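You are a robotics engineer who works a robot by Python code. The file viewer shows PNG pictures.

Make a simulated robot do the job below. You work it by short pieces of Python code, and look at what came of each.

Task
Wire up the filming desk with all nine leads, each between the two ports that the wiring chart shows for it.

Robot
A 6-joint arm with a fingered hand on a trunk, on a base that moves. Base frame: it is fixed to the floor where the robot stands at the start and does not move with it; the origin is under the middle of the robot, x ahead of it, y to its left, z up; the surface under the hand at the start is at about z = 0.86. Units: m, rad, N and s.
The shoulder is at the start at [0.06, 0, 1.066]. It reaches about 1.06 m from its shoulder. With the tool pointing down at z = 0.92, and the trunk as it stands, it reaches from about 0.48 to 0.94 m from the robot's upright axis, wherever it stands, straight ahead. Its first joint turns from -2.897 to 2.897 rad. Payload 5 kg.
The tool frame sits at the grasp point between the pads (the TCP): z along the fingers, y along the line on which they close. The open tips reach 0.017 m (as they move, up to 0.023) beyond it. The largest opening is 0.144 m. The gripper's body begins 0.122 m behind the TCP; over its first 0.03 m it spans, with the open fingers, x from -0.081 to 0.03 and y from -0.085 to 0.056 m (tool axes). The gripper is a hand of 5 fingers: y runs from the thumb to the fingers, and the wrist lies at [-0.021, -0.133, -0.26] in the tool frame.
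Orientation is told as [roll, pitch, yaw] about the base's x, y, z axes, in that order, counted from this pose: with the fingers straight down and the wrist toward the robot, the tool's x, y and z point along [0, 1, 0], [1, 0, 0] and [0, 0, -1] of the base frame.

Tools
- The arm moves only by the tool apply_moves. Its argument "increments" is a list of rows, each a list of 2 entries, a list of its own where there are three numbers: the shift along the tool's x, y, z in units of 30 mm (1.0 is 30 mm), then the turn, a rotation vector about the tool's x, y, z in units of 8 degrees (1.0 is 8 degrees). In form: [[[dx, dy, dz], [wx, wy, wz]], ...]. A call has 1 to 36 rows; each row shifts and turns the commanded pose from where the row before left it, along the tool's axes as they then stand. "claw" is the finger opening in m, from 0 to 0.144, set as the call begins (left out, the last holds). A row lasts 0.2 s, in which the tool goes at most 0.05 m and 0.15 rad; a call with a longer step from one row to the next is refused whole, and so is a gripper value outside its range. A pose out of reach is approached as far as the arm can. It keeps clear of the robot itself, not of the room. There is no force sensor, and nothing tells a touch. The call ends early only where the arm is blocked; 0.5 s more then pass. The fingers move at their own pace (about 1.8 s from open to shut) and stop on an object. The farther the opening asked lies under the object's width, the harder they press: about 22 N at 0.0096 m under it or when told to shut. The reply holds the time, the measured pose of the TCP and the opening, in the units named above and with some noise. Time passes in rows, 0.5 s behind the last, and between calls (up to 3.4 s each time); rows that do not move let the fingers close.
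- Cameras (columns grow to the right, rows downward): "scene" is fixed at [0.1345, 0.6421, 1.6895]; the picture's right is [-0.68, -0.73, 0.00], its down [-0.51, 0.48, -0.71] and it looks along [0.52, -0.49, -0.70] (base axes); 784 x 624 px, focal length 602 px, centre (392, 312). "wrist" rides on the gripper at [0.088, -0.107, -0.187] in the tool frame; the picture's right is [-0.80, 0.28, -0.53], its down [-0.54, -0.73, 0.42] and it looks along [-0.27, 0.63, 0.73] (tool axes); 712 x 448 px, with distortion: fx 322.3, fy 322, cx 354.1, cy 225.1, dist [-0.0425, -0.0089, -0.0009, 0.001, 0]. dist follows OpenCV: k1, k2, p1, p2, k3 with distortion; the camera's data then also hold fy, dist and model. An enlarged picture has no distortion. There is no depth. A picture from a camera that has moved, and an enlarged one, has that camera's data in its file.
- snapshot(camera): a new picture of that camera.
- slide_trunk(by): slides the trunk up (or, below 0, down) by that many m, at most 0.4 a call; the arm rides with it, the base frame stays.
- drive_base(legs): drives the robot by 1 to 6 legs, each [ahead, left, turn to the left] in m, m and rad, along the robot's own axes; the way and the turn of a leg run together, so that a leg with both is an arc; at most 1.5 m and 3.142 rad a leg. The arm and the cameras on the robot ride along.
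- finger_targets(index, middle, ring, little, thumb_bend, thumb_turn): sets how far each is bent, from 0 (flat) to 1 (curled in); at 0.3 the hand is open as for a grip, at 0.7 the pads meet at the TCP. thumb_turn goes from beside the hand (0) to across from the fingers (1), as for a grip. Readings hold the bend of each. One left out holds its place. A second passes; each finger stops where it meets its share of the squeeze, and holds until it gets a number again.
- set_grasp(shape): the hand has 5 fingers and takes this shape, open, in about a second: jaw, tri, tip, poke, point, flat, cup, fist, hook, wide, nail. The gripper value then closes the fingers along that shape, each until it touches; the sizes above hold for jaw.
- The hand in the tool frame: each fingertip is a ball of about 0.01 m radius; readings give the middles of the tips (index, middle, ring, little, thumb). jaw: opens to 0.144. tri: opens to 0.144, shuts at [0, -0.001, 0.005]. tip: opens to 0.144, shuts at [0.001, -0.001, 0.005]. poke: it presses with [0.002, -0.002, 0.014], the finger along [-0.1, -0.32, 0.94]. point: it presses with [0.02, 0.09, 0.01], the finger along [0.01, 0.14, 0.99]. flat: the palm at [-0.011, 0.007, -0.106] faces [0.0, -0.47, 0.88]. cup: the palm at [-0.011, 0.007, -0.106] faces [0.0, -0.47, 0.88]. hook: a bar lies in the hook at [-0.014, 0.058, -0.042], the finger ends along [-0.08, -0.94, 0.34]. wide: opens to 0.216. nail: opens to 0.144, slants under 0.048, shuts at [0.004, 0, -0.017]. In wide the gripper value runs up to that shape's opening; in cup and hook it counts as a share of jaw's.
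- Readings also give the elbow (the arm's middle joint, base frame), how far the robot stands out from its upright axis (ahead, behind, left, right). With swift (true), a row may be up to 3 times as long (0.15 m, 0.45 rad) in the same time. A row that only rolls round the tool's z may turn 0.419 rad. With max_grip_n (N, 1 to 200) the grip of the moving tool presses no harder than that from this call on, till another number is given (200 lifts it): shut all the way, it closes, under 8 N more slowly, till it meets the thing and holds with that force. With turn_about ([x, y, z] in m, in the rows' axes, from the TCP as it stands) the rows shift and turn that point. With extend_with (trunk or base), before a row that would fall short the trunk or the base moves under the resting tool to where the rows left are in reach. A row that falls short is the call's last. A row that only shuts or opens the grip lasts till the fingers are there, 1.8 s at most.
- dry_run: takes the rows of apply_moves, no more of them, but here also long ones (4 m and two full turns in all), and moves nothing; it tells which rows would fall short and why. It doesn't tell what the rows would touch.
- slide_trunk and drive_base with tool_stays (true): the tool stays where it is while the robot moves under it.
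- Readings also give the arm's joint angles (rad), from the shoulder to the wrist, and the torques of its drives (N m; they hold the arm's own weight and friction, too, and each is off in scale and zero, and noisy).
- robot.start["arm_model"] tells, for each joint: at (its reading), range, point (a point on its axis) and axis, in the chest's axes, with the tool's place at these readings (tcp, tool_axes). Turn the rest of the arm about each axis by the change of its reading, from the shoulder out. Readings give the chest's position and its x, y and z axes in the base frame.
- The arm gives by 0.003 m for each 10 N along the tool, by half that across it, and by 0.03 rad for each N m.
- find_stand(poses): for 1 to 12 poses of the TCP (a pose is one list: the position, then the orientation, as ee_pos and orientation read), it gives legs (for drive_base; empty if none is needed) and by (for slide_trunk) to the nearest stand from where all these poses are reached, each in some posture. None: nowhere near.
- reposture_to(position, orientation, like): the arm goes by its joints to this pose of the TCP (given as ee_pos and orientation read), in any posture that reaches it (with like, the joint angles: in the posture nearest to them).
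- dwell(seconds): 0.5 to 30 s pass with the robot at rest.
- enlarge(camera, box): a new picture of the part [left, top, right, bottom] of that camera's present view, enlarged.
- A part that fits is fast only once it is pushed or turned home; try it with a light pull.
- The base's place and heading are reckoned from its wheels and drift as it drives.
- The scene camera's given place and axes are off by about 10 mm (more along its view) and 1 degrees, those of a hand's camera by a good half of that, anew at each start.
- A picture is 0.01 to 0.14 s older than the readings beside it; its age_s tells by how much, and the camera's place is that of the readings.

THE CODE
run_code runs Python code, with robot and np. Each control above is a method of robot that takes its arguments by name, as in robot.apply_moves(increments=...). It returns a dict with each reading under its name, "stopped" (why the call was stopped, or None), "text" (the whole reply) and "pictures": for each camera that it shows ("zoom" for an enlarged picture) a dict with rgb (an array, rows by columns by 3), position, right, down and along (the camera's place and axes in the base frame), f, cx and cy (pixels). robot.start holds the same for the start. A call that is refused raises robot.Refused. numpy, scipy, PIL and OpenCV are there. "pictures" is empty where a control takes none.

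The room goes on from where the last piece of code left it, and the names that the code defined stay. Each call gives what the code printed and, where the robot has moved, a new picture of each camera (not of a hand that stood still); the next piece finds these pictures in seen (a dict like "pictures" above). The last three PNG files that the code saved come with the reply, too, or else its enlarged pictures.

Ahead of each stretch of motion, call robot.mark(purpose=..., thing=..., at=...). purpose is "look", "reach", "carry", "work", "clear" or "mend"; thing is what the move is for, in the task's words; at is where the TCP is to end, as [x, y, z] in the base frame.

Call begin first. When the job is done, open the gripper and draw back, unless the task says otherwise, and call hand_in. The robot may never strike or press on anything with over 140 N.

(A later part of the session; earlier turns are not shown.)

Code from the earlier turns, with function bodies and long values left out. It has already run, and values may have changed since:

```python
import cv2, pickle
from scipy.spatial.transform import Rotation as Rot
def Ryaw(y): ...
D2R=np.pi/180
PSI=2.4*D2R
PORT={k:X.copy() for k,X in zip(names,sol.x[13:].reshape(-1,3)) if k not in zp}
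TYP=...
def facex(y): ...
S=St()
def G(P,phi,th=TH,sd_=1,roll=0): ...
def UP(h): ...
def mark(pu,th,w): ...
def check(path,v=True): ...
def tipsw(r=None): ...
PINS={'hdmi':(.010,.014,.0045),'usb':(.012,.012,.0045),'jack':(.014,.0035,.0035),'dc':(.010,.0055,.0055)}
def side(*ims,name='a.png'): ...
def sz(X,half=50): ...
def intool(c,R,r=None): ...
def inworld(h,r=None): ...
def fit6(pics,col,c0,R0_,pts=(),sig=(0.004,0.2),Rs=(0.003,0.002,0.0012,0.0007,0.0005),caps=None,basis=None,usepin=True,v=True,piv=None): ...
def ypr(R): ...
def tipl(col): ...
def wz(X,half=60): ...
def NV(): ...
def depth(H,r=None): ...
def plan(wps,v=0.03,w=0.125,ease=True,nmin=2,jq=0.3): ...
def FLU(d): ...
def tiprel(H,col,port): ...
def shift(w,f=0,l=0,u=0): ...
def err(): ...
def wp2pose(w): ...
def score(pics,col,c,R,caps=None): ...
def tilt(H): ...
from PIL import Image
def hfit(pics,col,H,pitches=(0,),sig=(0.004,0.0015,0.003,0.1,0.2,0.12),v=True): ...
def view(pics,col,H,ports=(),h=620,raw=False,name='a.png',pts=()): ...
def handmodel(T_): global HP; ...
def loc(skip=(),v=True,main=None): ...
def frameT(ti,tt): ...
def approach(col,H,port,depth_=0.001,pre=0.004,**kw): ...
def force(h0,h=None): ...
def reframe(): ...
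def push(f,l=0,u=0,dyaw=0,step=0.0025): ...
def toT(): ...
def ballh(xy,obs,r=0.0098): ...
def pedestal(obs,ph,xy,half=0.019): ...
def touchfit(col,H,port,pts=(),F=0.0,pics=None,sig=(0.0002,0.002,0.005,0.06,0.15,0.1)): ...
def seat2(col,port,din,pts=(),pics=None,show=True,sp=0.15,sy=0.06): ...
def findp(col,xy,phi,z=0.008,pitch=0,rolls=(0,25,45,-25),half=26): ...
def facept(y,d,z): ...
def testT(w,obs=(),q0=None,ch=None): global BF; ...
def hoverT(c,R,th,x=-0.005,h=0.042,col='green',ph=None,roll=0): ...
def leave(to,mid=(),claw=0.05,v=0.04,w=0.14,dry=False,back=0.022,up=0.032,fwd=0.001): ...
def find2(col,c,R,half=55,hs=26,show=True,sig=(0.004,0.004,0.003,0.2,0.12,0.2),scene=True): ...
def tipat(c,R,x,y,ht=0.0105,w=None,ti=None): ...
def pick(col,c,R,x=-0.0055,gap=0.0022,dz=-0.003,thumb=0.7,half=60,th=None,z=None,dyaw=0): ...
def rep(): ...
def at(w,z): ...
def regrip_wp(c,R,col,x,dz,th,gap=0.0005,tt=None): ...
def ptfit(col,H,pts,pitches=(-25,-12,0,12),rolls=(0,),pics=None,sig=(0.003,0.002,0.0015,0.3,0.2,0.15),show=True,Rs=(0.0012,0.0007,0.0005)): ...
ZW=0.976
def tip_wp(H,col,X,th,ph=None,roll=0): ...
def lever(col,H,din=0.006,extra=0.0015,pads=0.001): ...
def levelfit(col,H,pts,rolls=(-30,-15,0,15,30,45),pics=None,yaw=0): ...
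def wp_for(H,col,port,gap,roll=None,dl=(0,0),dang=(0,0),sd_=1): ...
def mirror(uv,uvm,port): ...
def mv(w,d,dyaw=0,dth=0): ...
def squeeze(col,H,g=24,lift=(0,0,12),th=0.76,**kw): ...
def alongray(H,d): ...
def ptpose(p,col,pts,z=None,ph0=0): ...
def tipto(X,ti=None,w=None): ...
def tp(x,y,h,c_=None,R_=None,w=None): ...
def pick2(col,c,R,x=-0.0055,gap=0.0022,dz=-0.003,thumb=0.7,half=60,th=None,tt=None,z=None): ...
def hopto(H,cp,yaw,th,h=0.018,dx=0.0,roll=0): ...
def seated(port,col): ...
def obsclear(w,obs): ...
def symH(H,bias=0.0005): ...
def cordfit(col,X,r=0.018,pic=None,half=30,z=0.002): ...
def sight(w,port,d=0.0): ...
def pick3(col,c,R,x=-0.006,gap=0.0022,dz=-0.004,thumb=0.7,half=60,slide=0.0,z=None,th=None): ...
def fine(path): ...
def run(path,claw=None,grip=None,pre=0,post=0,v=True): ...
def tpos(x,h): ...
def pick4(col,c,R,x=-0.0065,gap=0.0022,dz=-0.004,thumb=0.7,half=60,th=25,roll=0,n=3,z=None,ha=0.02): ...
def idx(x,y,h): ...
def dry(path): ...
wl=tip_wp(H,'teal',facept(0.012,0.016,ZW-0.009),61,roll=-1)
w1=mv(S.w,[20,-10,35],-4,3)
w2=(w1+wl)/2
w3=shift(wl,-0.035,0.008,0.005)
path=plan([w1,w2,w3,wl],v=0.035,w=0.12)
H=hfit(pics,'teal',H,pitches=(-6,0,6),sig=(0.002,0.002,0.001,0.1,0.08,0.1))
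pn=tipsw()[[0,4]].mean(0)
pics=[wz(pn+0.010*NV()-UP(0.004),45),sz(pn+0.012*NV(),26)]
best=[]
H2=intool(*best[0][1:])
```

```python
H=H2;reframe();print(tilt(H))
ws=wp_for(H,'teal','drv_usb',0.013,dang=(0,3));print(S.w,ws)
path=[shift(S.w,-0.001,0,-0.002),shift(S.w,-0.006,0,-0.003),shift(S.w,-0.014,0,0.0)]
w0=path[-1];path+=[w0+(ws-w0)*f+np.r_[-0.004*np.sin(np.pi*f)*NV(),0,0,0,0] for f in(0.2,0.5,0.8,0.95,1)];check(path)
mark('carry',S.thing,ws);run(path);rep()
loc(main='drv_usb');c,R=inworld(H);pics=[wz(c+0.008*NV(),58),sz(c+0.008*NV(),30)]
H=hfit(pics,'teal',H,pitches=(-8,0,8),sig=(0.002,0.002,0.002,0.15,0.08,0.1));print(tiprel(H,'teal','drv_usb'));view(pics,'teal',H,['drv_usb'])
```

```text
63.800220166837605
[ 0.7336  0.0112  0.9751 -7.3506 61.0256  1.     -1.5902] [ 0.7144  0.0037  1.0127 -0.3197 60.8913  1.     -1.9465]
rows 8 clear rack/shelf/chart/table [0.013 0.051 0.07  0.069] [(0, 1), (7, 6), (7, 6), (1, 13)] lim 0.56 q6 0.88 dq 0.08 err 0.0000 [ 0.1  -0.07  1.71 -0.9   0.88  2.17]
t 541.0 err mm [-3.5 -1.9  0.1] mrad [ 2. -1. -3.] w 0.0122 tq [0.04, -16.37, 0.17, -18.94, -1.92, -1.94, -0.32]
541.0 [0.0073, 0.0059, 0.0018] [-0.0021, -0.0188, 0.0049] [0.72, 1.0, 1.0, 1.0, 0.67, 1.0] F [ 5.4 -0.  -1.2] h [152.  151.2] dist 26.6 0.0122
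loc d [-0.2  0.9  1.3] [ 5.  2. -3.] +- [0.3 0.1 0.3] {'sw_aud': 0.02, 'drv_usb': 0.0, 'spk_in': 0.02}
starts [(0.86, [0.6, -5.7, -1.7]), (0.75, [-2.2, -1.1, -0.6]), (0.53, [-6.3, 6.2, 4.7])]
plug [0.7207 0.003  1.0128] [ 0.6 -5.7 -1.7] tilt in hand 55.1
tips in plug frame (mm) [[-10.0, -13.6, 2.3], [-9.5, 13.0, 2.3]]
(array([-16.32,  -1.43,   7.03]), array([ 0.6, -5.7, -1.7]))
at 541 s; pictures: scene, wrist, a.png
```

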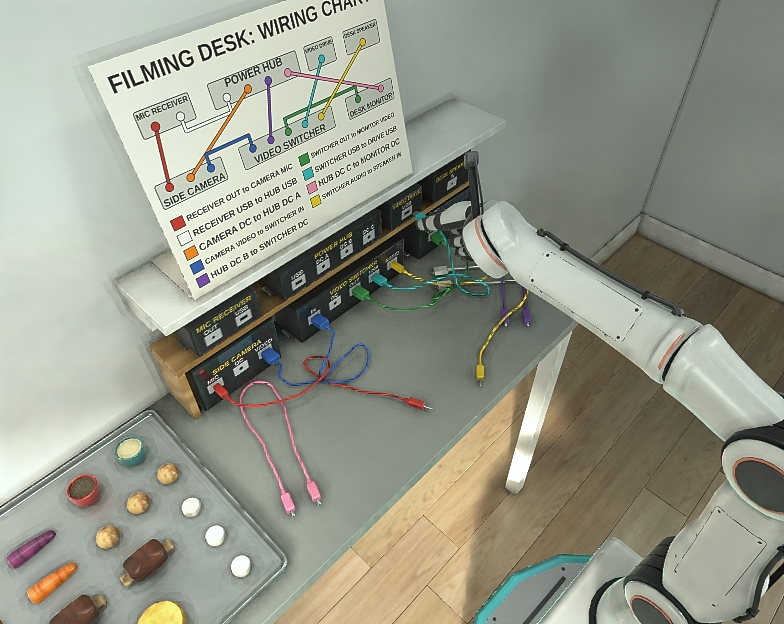

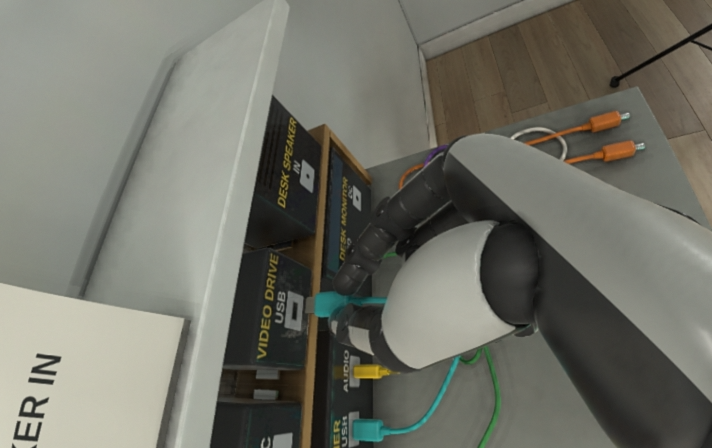

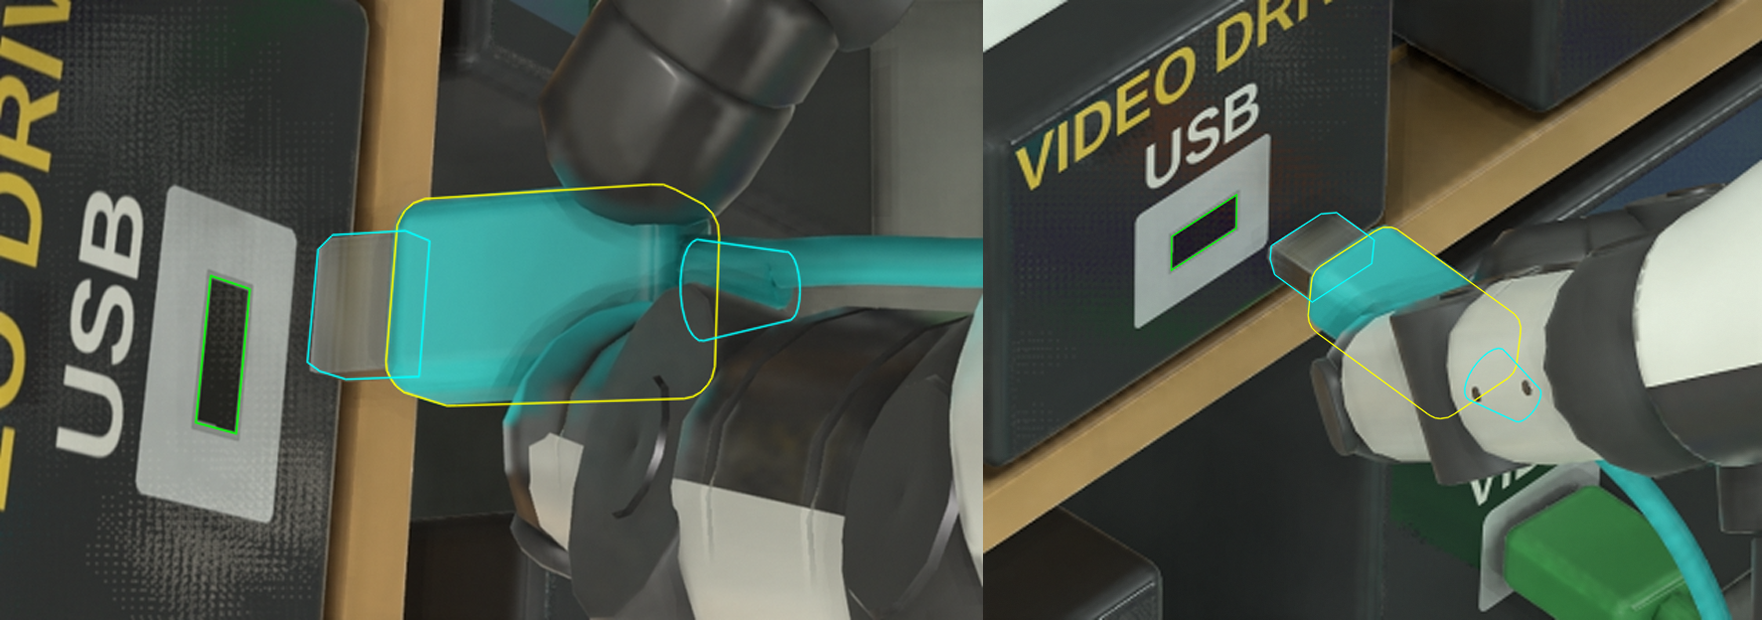

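```python
mark('work',S.thing,wp_for(H,'teal','drv_usb',-0.0095))
approach('teal',H,'drv_usb',-0.0012);h1=S.last
loc(main='drv_usb');c,R=inworld(H);pics=[wz(c+0.014*NV(),44),sz(c+0.014*NV(),22)]
H3=hfit(pics,'teal',H,pitches=(-3,3),sig=(0.002,0.002,0.002,0.1,0.05,0.1));print(tiprel(H,'teal','drv_usb'),tiprel(H3,'teal','drv_usb'));view(pics,'teal',H3,['drv_usb'])
```

```text
rows 4 clear rack/shelf/chart/table [0.018 0.034 0.054 0.114] [(3, 1), (3, 6), (3, 6), (0, 13)] lim 0.95 q6 0.97 dq 0.15 err 0.0000 [ 0.11  0.02  1.56 -0.8   1.01  1.95]
t 542.1 err mm [-3.1 -1.5  1.9] mrad [ 6. -8. -3.] w 0.0122 tq [-0.8, -18.51, 0.74, -18.42, -1.88, -2.01, -0.23]
loc d [0.2 0.5 0.7] [ 2.  3. -2.] +- [0.2 0.1 0.3] {'sw_usb': 0.03, 'sw_aud': 0.04, 'drv_usb': 0.01, 'spk_in': 0.02}
starts [(0.9, [3.6, -1.8, -1.5]), (0.84, [1.5, 1.9, -0.0])]
plug [0.7362 0.004  1.009 ] [ 3.6 -1.8 -1.5] tilt in hand 53.6
tips in plug frame (mm) [[-10.0, -13.2, 2.7], [-9.0, 13.4, 3.4]]
(array([-0.47, -0.02,  1.51]), array([ 2.5, -0.4,  0.1])) (array([-0.67,  0.19,  1.64]), array([ 3.6, -1.8, -1.5]))
at 542 s; pictures: scene, wrist, a.png
```

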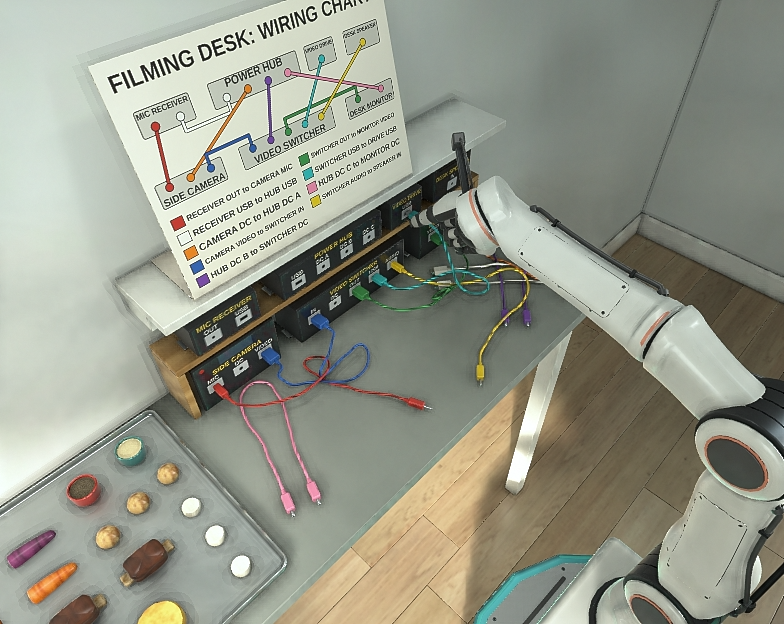

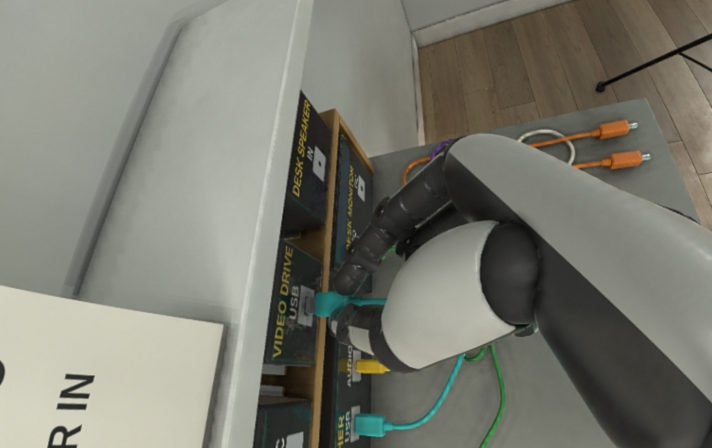

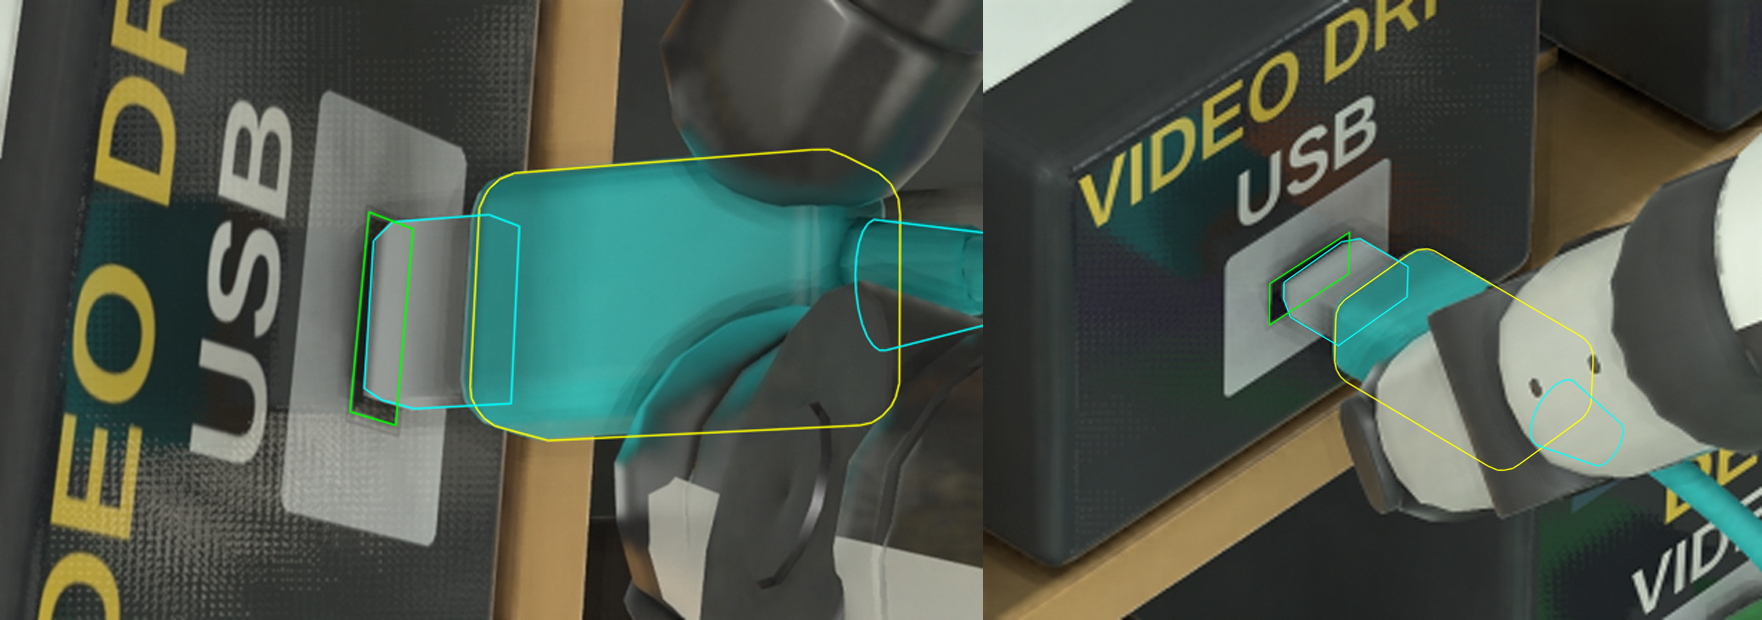

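```python
H=H3
path=[shift(S.w,0,0,-0.0015),shift(S.w,0.002,0,-0.0015),shift(S.w,0.004,0,-0.0013),shift(S.w,0.0065,0,-0.0012)]
r=run(path);print(force(h1));rep()
loc(main='drv_usb');c,R=inworld(H);pics=[wz(c+0.012*NV(),44),sz(c+0.012*NV(),22)]
H3=hfit(pics,'teal',H,pitches=(-5,0,5),sig=(0.003,0.002,0.002,0.1,0.05,0.1));print(tiprel(H,'teal','drv_usb'),tiprel(H3,'teal','drv_usb'));view(pics,'teal',H3,['drv_usb'])
```

```text
t 543.2 err mm [-5.9 -1.9  1.7] mrad [ 6. -8. -3.] w 0.0123 tq [-0.83, -17.69, 0.44, -19.55, -1.48, -2.71, -0.26]
(array([4.1, 0.5, 0.2]), array([ 1. ,  0.1, -0.3, -0.4,  0.2, -0. , -0.1]))
543.2 [0.0073, 0.0059, 0.0018] [-0.0033, -0.0186, 0.0052] [0.72, 1.0, 1.0, 1.0, 0.67, 1.0] F [7.7 1.8 0.3] h [148.4 147.3] dist 26.9 0.0123
loc d [0.4 1.  1.2] [ 3.  3. -3.] +- [0.2 0.1 0.3] {'sw_usb': 0.03, 'sw_aud': 0.05, 'drv_usb': 0.01, 'spk_in': 0.03}
starts [(0.81, [4.4, -4.4, -2.9]), (0.83, [2.5, -1.0, -0.8]), (0.83, [1.1, 3.2, -1.3])]
plug [0.739  0.0049 1.0088] [ 1.1  3.2 -1.3] tilt in hand 58.6
tips in plug frame (mm) [[-8.5, -14.1, 1.2], [-9.0, 12.9, 0.7]]
(array([3.28, 0.43, 0.76]), array([ 3.5, -1.8, -1.5])) (array([ 2.18, -0.04, -0.59]), array([ 1.1,  3.2, -1.3]))
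at 543 s; pictures: scene, wrist, a.png
```

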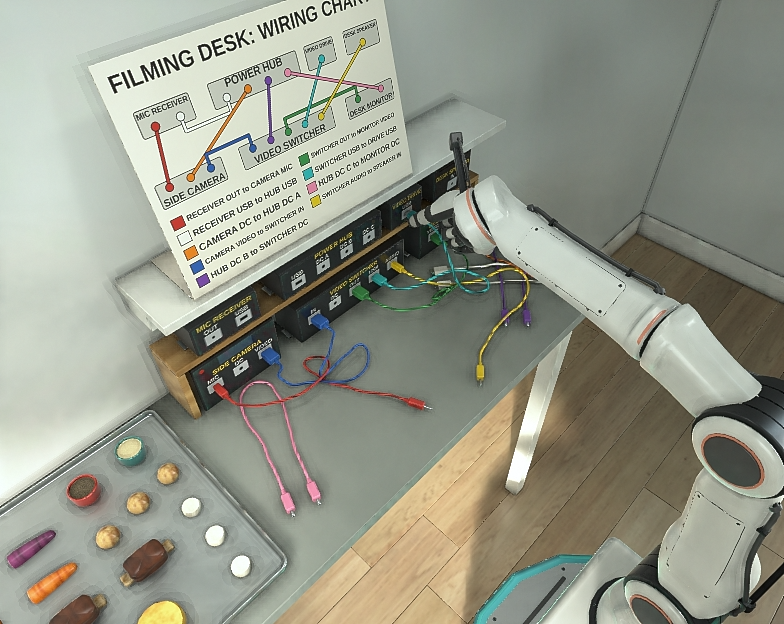

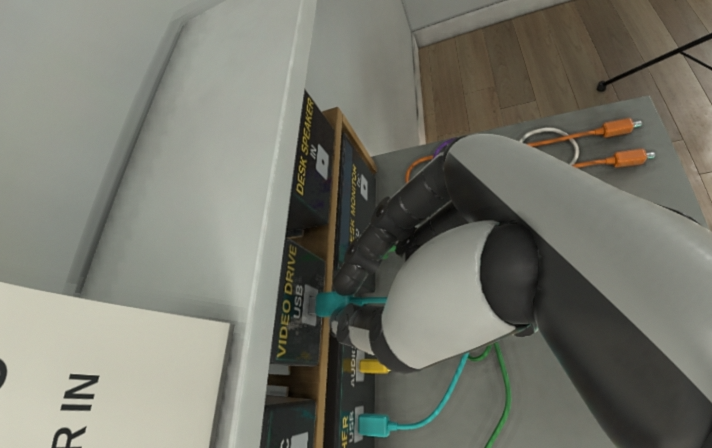

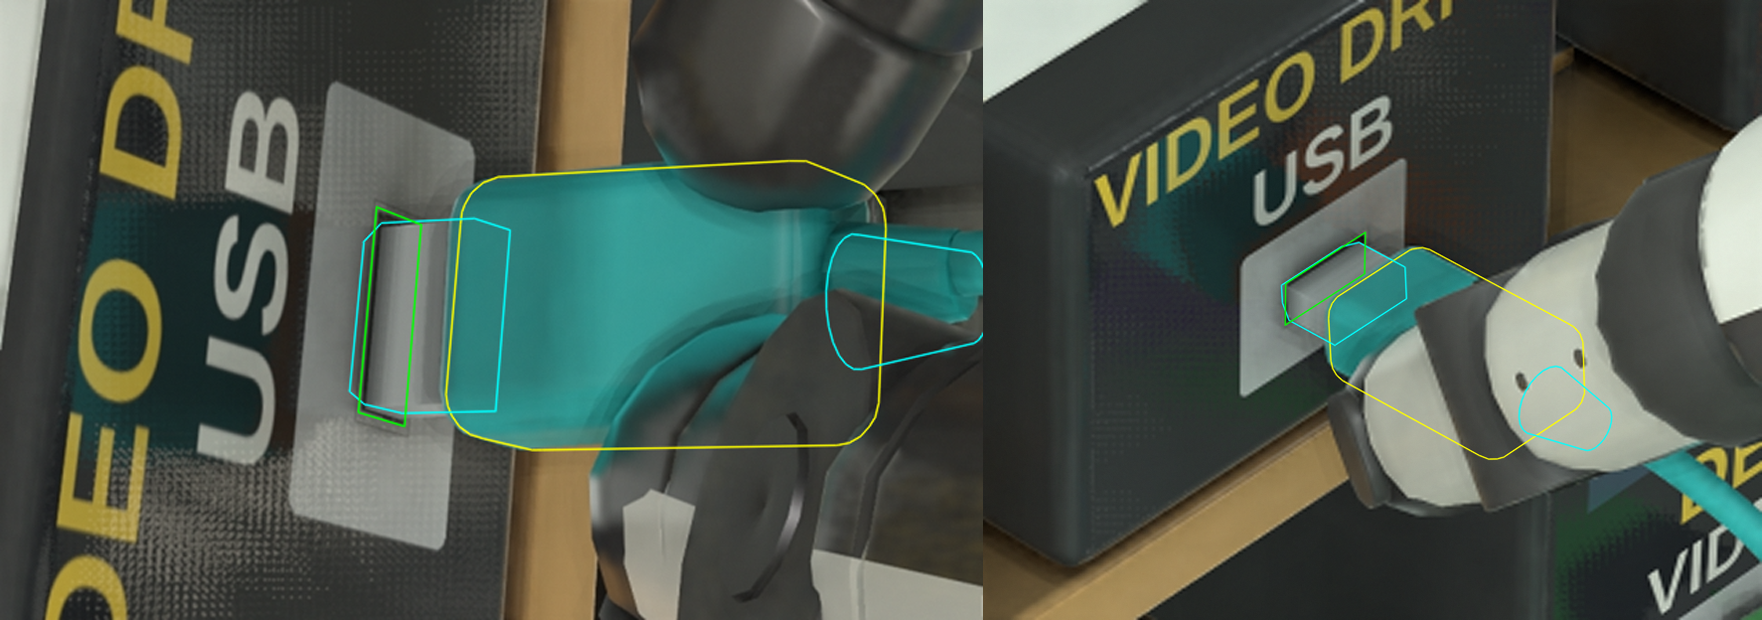

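```python
push(0.007,0.0003,0.0003);rep()
def look(col,port,H):
    loc(main=port,v=False);X=PORT[port]-0.010*NV();pics=[wz(X,44),sz(X,22)]
    L=0.014+PINS[TYP[col]][0];out=[]
    for d_ in np.arange(0.001,PINS[TYP[col]][0]+0.001,0.002):
        R=Ryaw(PSI) if TYP[col] in('hdmi','usb') else Ryaw(PSI)@Rot.from_euler('x',S.roll*D2R).as_matrix()
        c,R=fit6(pics,col,PORT[port]+(d_-L)*NV(),R,sig=(0.002,0.0006,0.0004,0.05 if TYP[col] in('hdmi','usb') else 0.3,0.06,0.06),piv=np.array([L-d_,0,0]),usepin=False,v=False,Rs=(0.0015,0.001,0.0006));out.append((score(pics,col,c,R),c,R))
    sc,c,R=max(out,key=lambda o:o[0]);Hs=intool(c,R);t,y=tiprel(Hs,col,port)
    print('in by %.1f of %.1f'%(t[0],1000*PINS[TYP[col]][0]),'L,U',t[1:],'yaw %.1f pitch %.1f roll %.1f'%(y[0]-PSI/D2R,y[1],y[2]),'score %.2f'%sc,'lag',(FLU(err())*1000).round(1));depth(Hs);view(pics,col,Hs,[port]);return Hs
Hs=look('teal','drv_usb',H)
```

```text
t 544.2 err mm [-5.8 -2.1  3.8] mrad [ 7. -9. -4.] w 0.0114 tq [-1.68, -17.77, 0.65, -19.51, -1.42, -3.33, -0.17]
force F,L,U [7.4 0.7 0.5] [ 0.9 -0.5 -0.1  0.2  0.2 -0.1 -0.1]
544.2 [0.0077, 0.005, 0.0011] [-0.004, -0.0179, 0.0039] [0.72, 1.0, 1.0, 1.0, 0.67, 1.0] F [11.   2.   0.6] h [151.8 149.6] dist 25.9 0.0114
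in by 6.0 of 9.5 L,U [ 0.01 -0.07] yaw 0.5 pitch 1.3 roll -1.1 score 0.60 lag [-6.  -1.1  3.7]
tips in plug frame (mm) [[-6.5, -12.8, 4.0], [-7.4, 13.0, 2.3]]
at 544 s; pictures: scene, wrist, a.png
```

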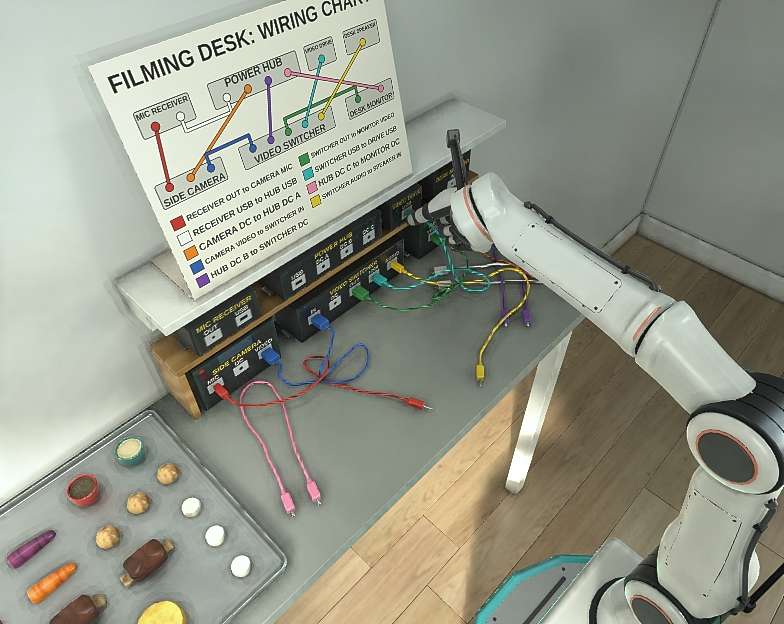

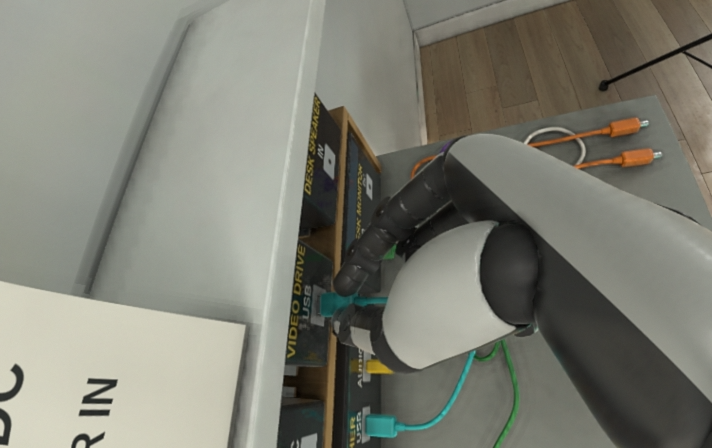

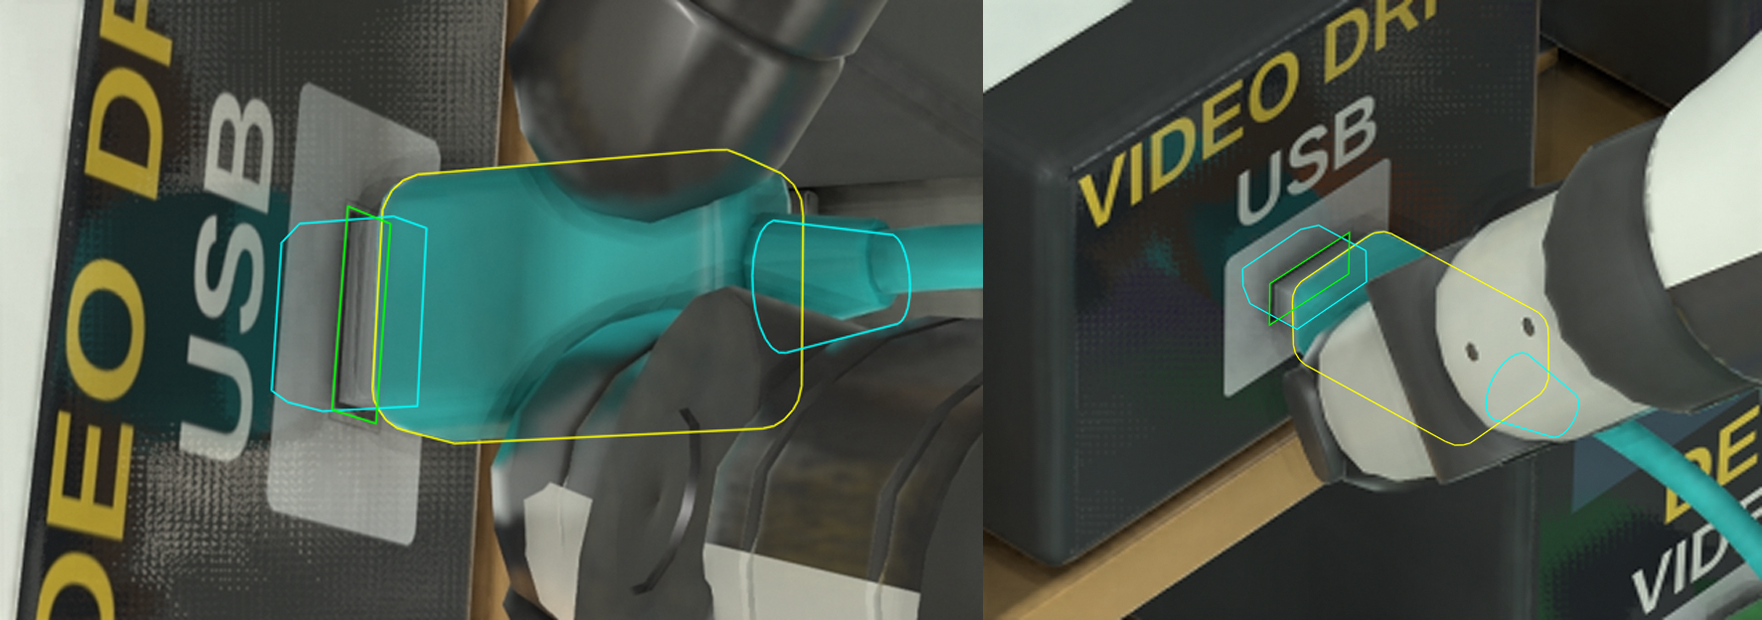

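```python
cs,Rs_=inworld(Hs)
def regrip(col,port,cs,th=52,back=0.0088,unload=0.005,yaw=-2,roll=2,claw=0.024,du=0.0):
    w0=shift(S.w,-unload,0,-0.001);p0,R0w=wp2pose(w0);run([shift(S.w,-unload/2),w0],v=False)
    frameT([0.0005,0.0125,0.0057],[0.001,-0.015,0.0045]);handmodel(False)
    P=PORT[port]+((cs-PORT[port])@NV()-back)*NV()+UP(du)
    wr=G(P,yaw,th,1,roll);print(S.w,wr,sight(wr,port))
    path=[S.w]*2+[S.w+(wr-S.w)*f for f in(0.3,0.7,1)];check(path)
    return run(path,claw=claw,grip=10)
mark('work',S.thing,PORT['drv_usb']-0.026*NV())
r=regrip('teal','drv_usb',cs);rep()
Hs=look('teal','drv_usb',H)
```

```text
Traceback (most recent call last):
  File "code366", line 9, in <module>
    mark('work',S.thing,PORT['drv_usb']-0.026*NV())
    ~~~~^^^^^^^^^^^^^^^^^^^^^^^^^^^^^^^^^^^^^^^^^^^
  File "code18", line 79, in mark
    def mark(pu,th,w): robot.mark(purpose=pu,thing=th,at=[round(float(a),4) for a in wp2pose(w)[0]])
                                                                                     ~~~~~~~^^^
  File "code71", line 4, in wp2pose
    R=Rgrasp(w[3]*D2R,w[4]*D2R,w[5]);R=Rot.from_rotvec(w[6]*D2R*np.array([np.cos(w[3]*D2R),np.sin(w[3]*D2R),0])).as_matrix()@R@BF.T
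             ~^^^
IndexError: index 3 is out of bounds for axis 0 with size 3
at 544 s; pictures: none, as the robot has not moved
```

```python
mark('work',S.thing,shift(S.w,-0.003,0,-0.003))
r=regrip('teal','drv_usb',cs);rep()
Hs=look('teal','drv_usb',H)
```

```text
[ 0.738   0.0013  1.003  -3.8502 53.1939  1.     22.7042] [ 0.7341  0.0042  1.0081 -2.     52.      1.      2.    ] (0.012, array([-0.113,  0.116,  0.186]))
rows 5 clear rack/shelf/chart/table [0.009 0.029 0.05  0.113] [(0, 1), (0, 6), (0, 6), (0, 13)] lim 0.92 q6 1.01 dq 0.18 err 0.0000 [-0.01  0.02  1.63 -1.26  1.05  2.08]
t 547.4 err mm [-4.3 -2.1  2.4] mrad [ 7. -4. -3.] w 0.0214 tq [-0.78, -18.11, 0.73, -18.77, -2.82, -1.38, -0.32]
547.4 [0.0011, 0.0227, 0.0056] [-0.0002, -0.0237, 0.0038] [0.62, 0.93, 0.95, 0.96, 0.63, 1.0] F [ 0.8 -0.6  0.6] h [149.3 149.4] dist 46.5 0.0214
in by 1.8 of 9.5 L,U [ 0.06 -0.07] yaw 3.0 pitch 1.2 roll 0.3 score 0.66 lag [-3.1 -1.7  2.9]
tips in plug frame (mm) [[-10.9, -23.9, 2.4], [-5.9, 22.3, 2.4]]
at 547 s; pictures: scene, wrist, a.png
```

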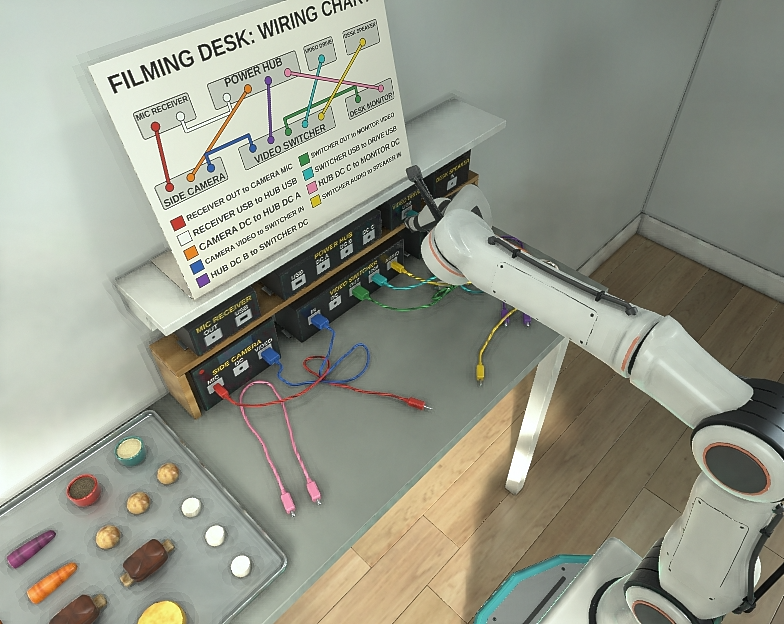

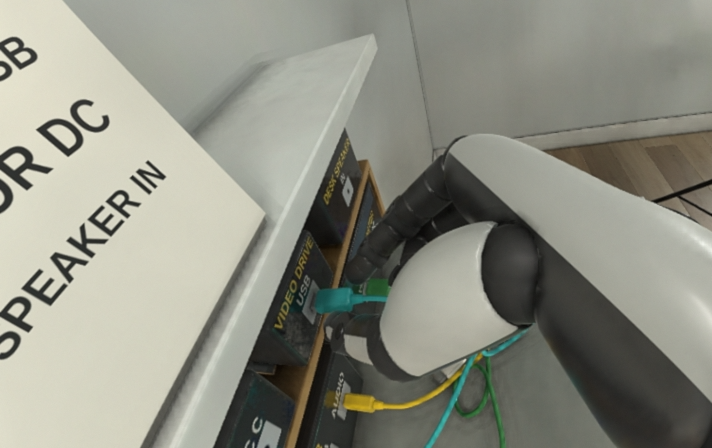

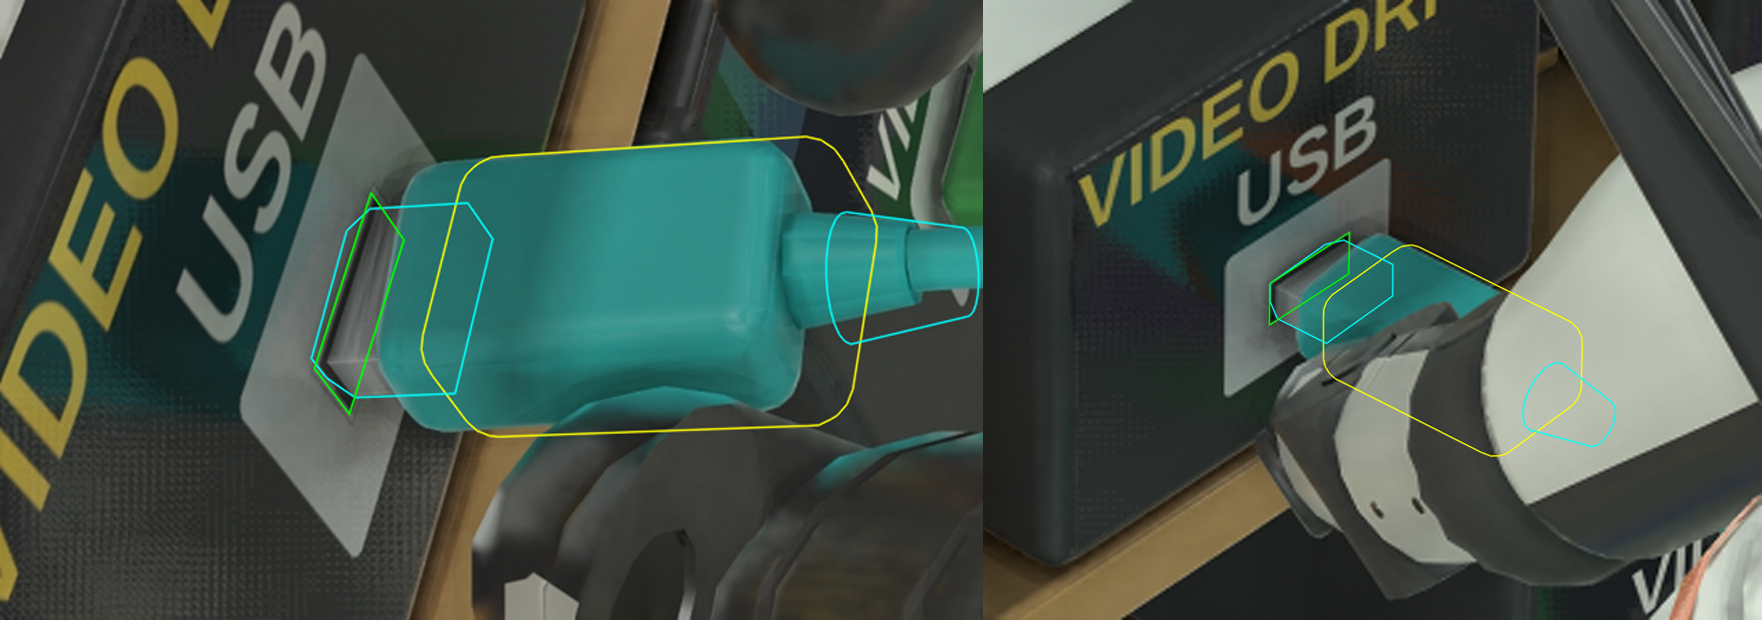

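```python
cs=PORT['drv_usb']-0.018*NV();Hs=intool(cs,Ryaw(PSI));depth(Hs)
w=shift(S.w,0.0035,0.0008,-0.0032);w[3]+=2
r=run([(S.w+w)/2,w],claw=0.0,grip=30,post=1);rep();h1=S.last
loc(main='drv_usb',v=False);Hs=intool(cs,Ryaw(PSI));depth(Hs)
X=PORT['drv_usb']-0.010*NV();view([wz(X,44),sz(X,22)],'teal',Hs,['drv_usb'])
```

```text
tips in plug frame (mm) [[-13.2, -25.5, 2.9], [-10.6, 20.8, 3.0]]
t 548.5 err mm [-3.9 -2.5  1.9] mrad [ 4. -1. -6.] w 0.0103 tq [-2.41, -18.56, 0.55, -20.25, -2.49, -2.08, -0.36]
548.5 [0.0044, 0.0147, 0.006] [0.0008, -0.0169, 0.0027] [0.66, 0.96, 0.98, 0.99, 0.67, 1.0] F [2.1 2.3 1.8] h [148.  147.1] dist 32.0 0.0103
tips in plug frame (mm) [[-6.2, -17.0, 0.9], [-8.7, 14.9, 0.1]]
at 549 s; pictures: scene, wrist, a.png
```

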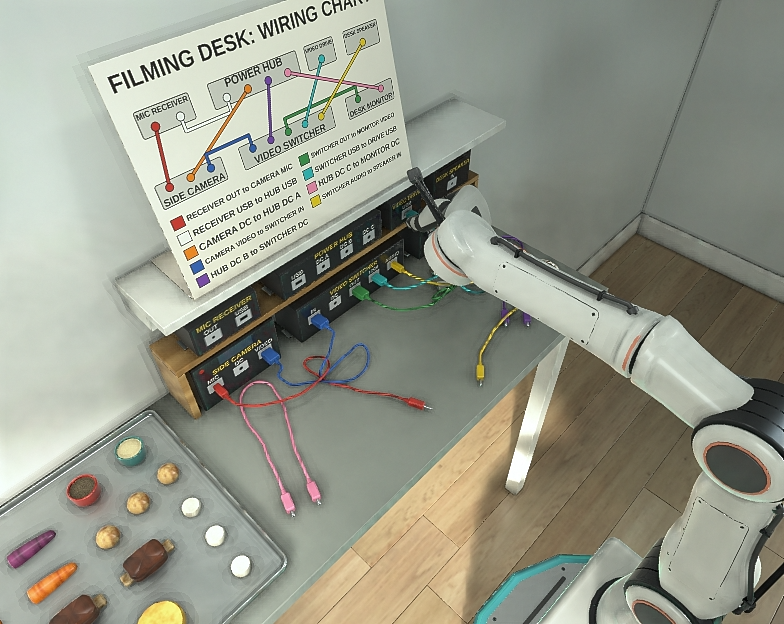

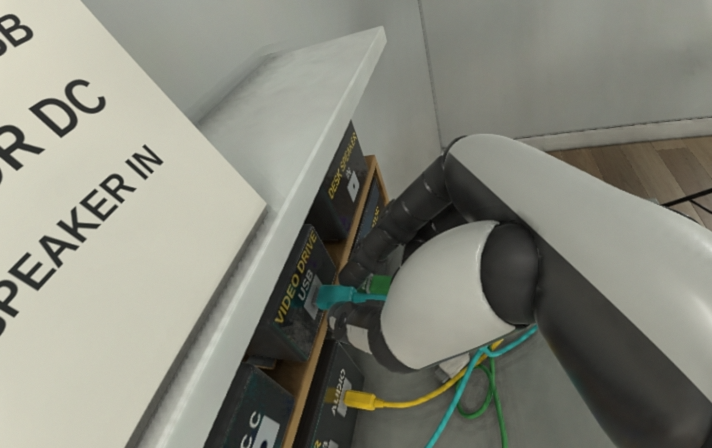

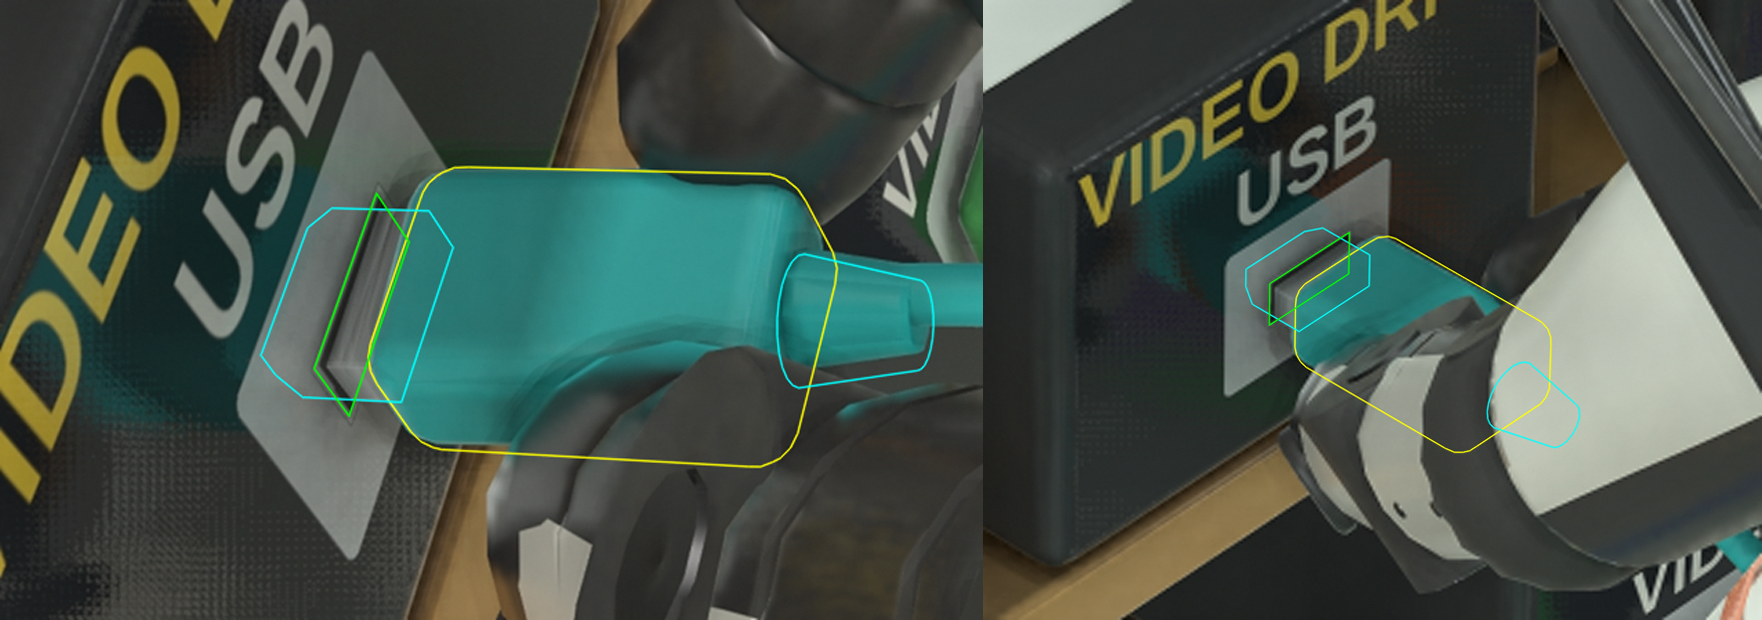

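```python
push(0.0105,0,-0.0015);rep()
def look2(col,port,d_):
    loc(main=port,v=False);L=0.014+PINS[TYP[col]][0];R=Ryaw(PSI) if TYP[col] in('hdmi','usb') else Ryaw(PSI)@Rot.from_euler('x',S.roll*D2R).as_matrix()
    Hs=intool(PORT[port]+(d_-L)*NV(),R);depth(Hs);X=PORT[port]-0.008*NV();pics=[wz(X,36),sz(X,20)];S.pics=pics
    h=620;c,R=inworld(Hs)
    ims=[p['rgb'] for p in pics]
    view(pics,col,Hs,[port]);Image.fromarray(np.hstack([cv2.resize(i,(int(round(i.shape[1]*h/i.shape[0])),h),interpolation=cv2.INTER_CUBIC) for i in ims])).save('b.png');return Hs
Hs=look2('teal','drv_usb',0.0095)
```

```text
t 549.8 err mm [-8.8 -2.1  2.9] mrad [ 4. -1. -6.] w 0.0108 tq [-2.19, -15.36, 0.66, -19.77, -2.5, -3.5, -0.07]
force F,L,U [11.6 -2.7 -2.3] [ 0.4 -0.8  0.1  0.7  0.1 -0.1  0.1]
549.8 [0.0013, 0.0155, 0.0064] [-0.0024, -0.0166, 0.0038] [0.66, 1.0, 1.0, 1.0, 0.66, 1.0] F [13.7 -0.4 -0.6] h [144.8 143.4] dist 32.4 0.0108
tips in plug frame (mm) [[-7.4, -18.2, -0.9], [-9.4, 14.1, -2.2]]
at 550 s; pictures: scene, wrist, a.png, b.png
```

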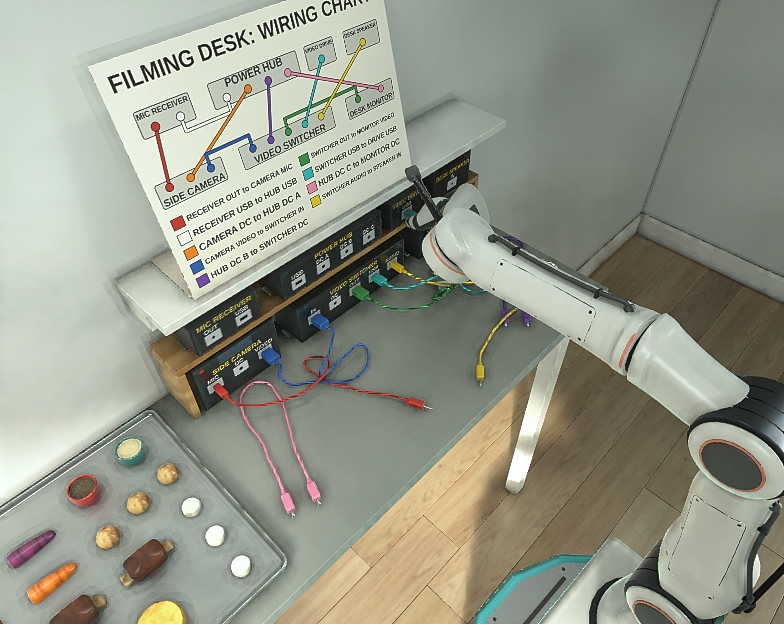

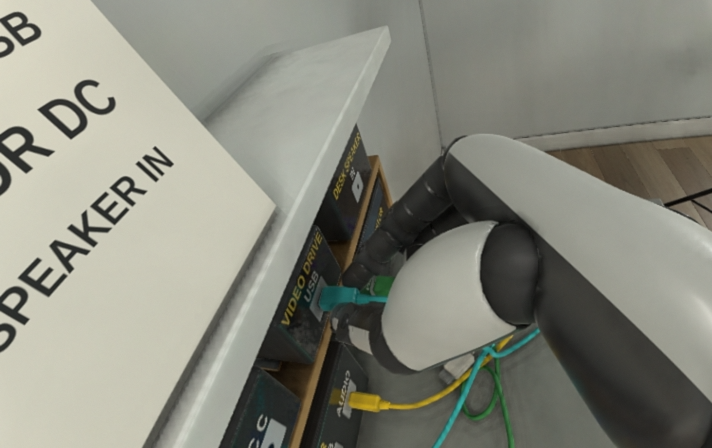

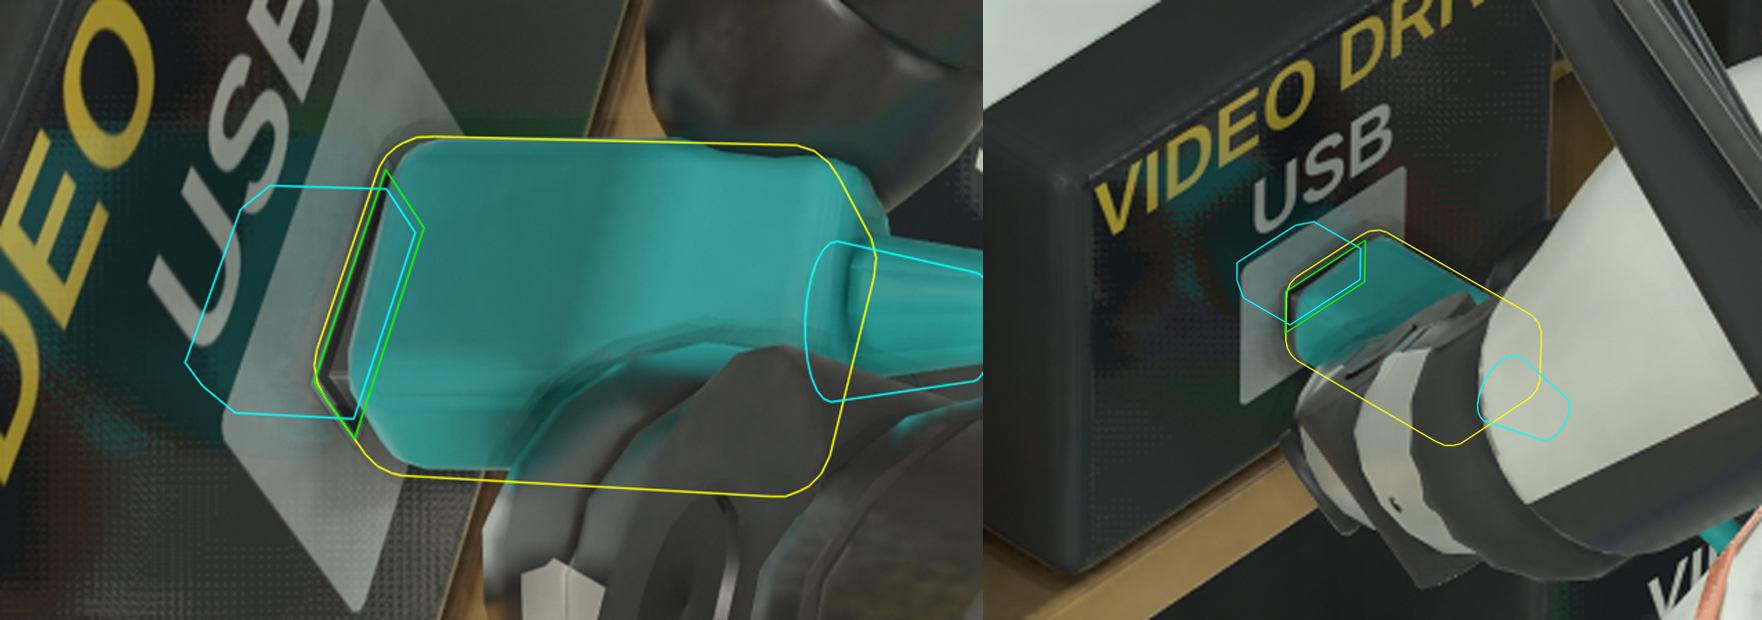

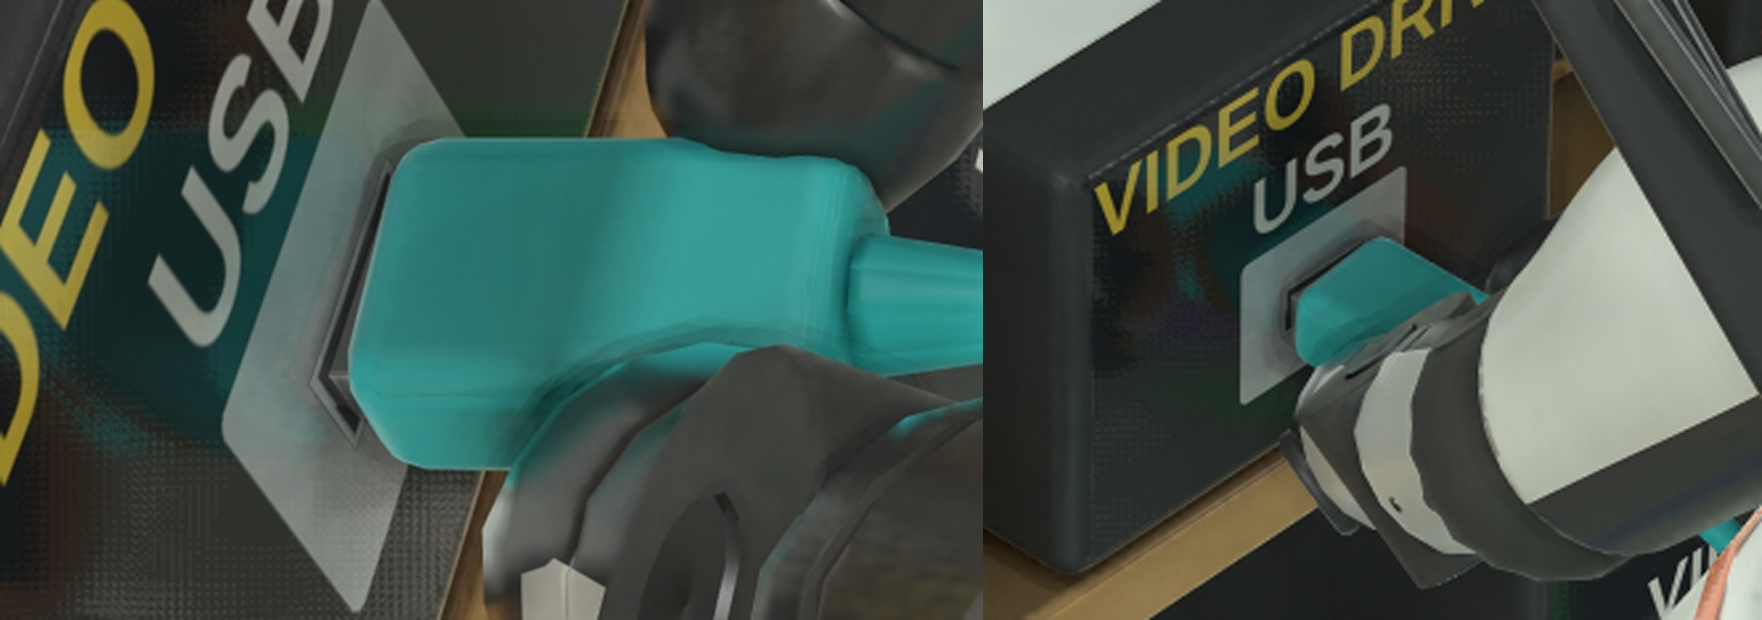

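```python
push(0.003,0.001,0.0012);rep()
Hs=look2('teal','drv_usb',0.0095)
```

```text
t 550.6 err mm [-10.7  -2.3   3.9] mrad [  4.   3. -10.] w 0.0112 tq [-3.23, -14.18, 0.61, -20.0, -2.68, -3.88, 0.03]
force F,L,U [14.6 -2.9 -2.5] [-0.3 -0.4  0.1  0.7 -0.1 -0.   0.1]
550.6 [0.0013, 0.0155, 0.0064] [-0.0025, -0.016, 0.0023] [0.66, 1.0, 1.0, 1.0, 0.66, 1.0] F [16.7 -0.7 -0.7] h [147.  146.4] dist 32.0 0.0112
tips in plug frame (mm) [[-5.6, -17.5, 1.1], [-8.7, 14.4, 0.6]]
at 551 s; pictures: scene, wrist, a.png, b.png
```

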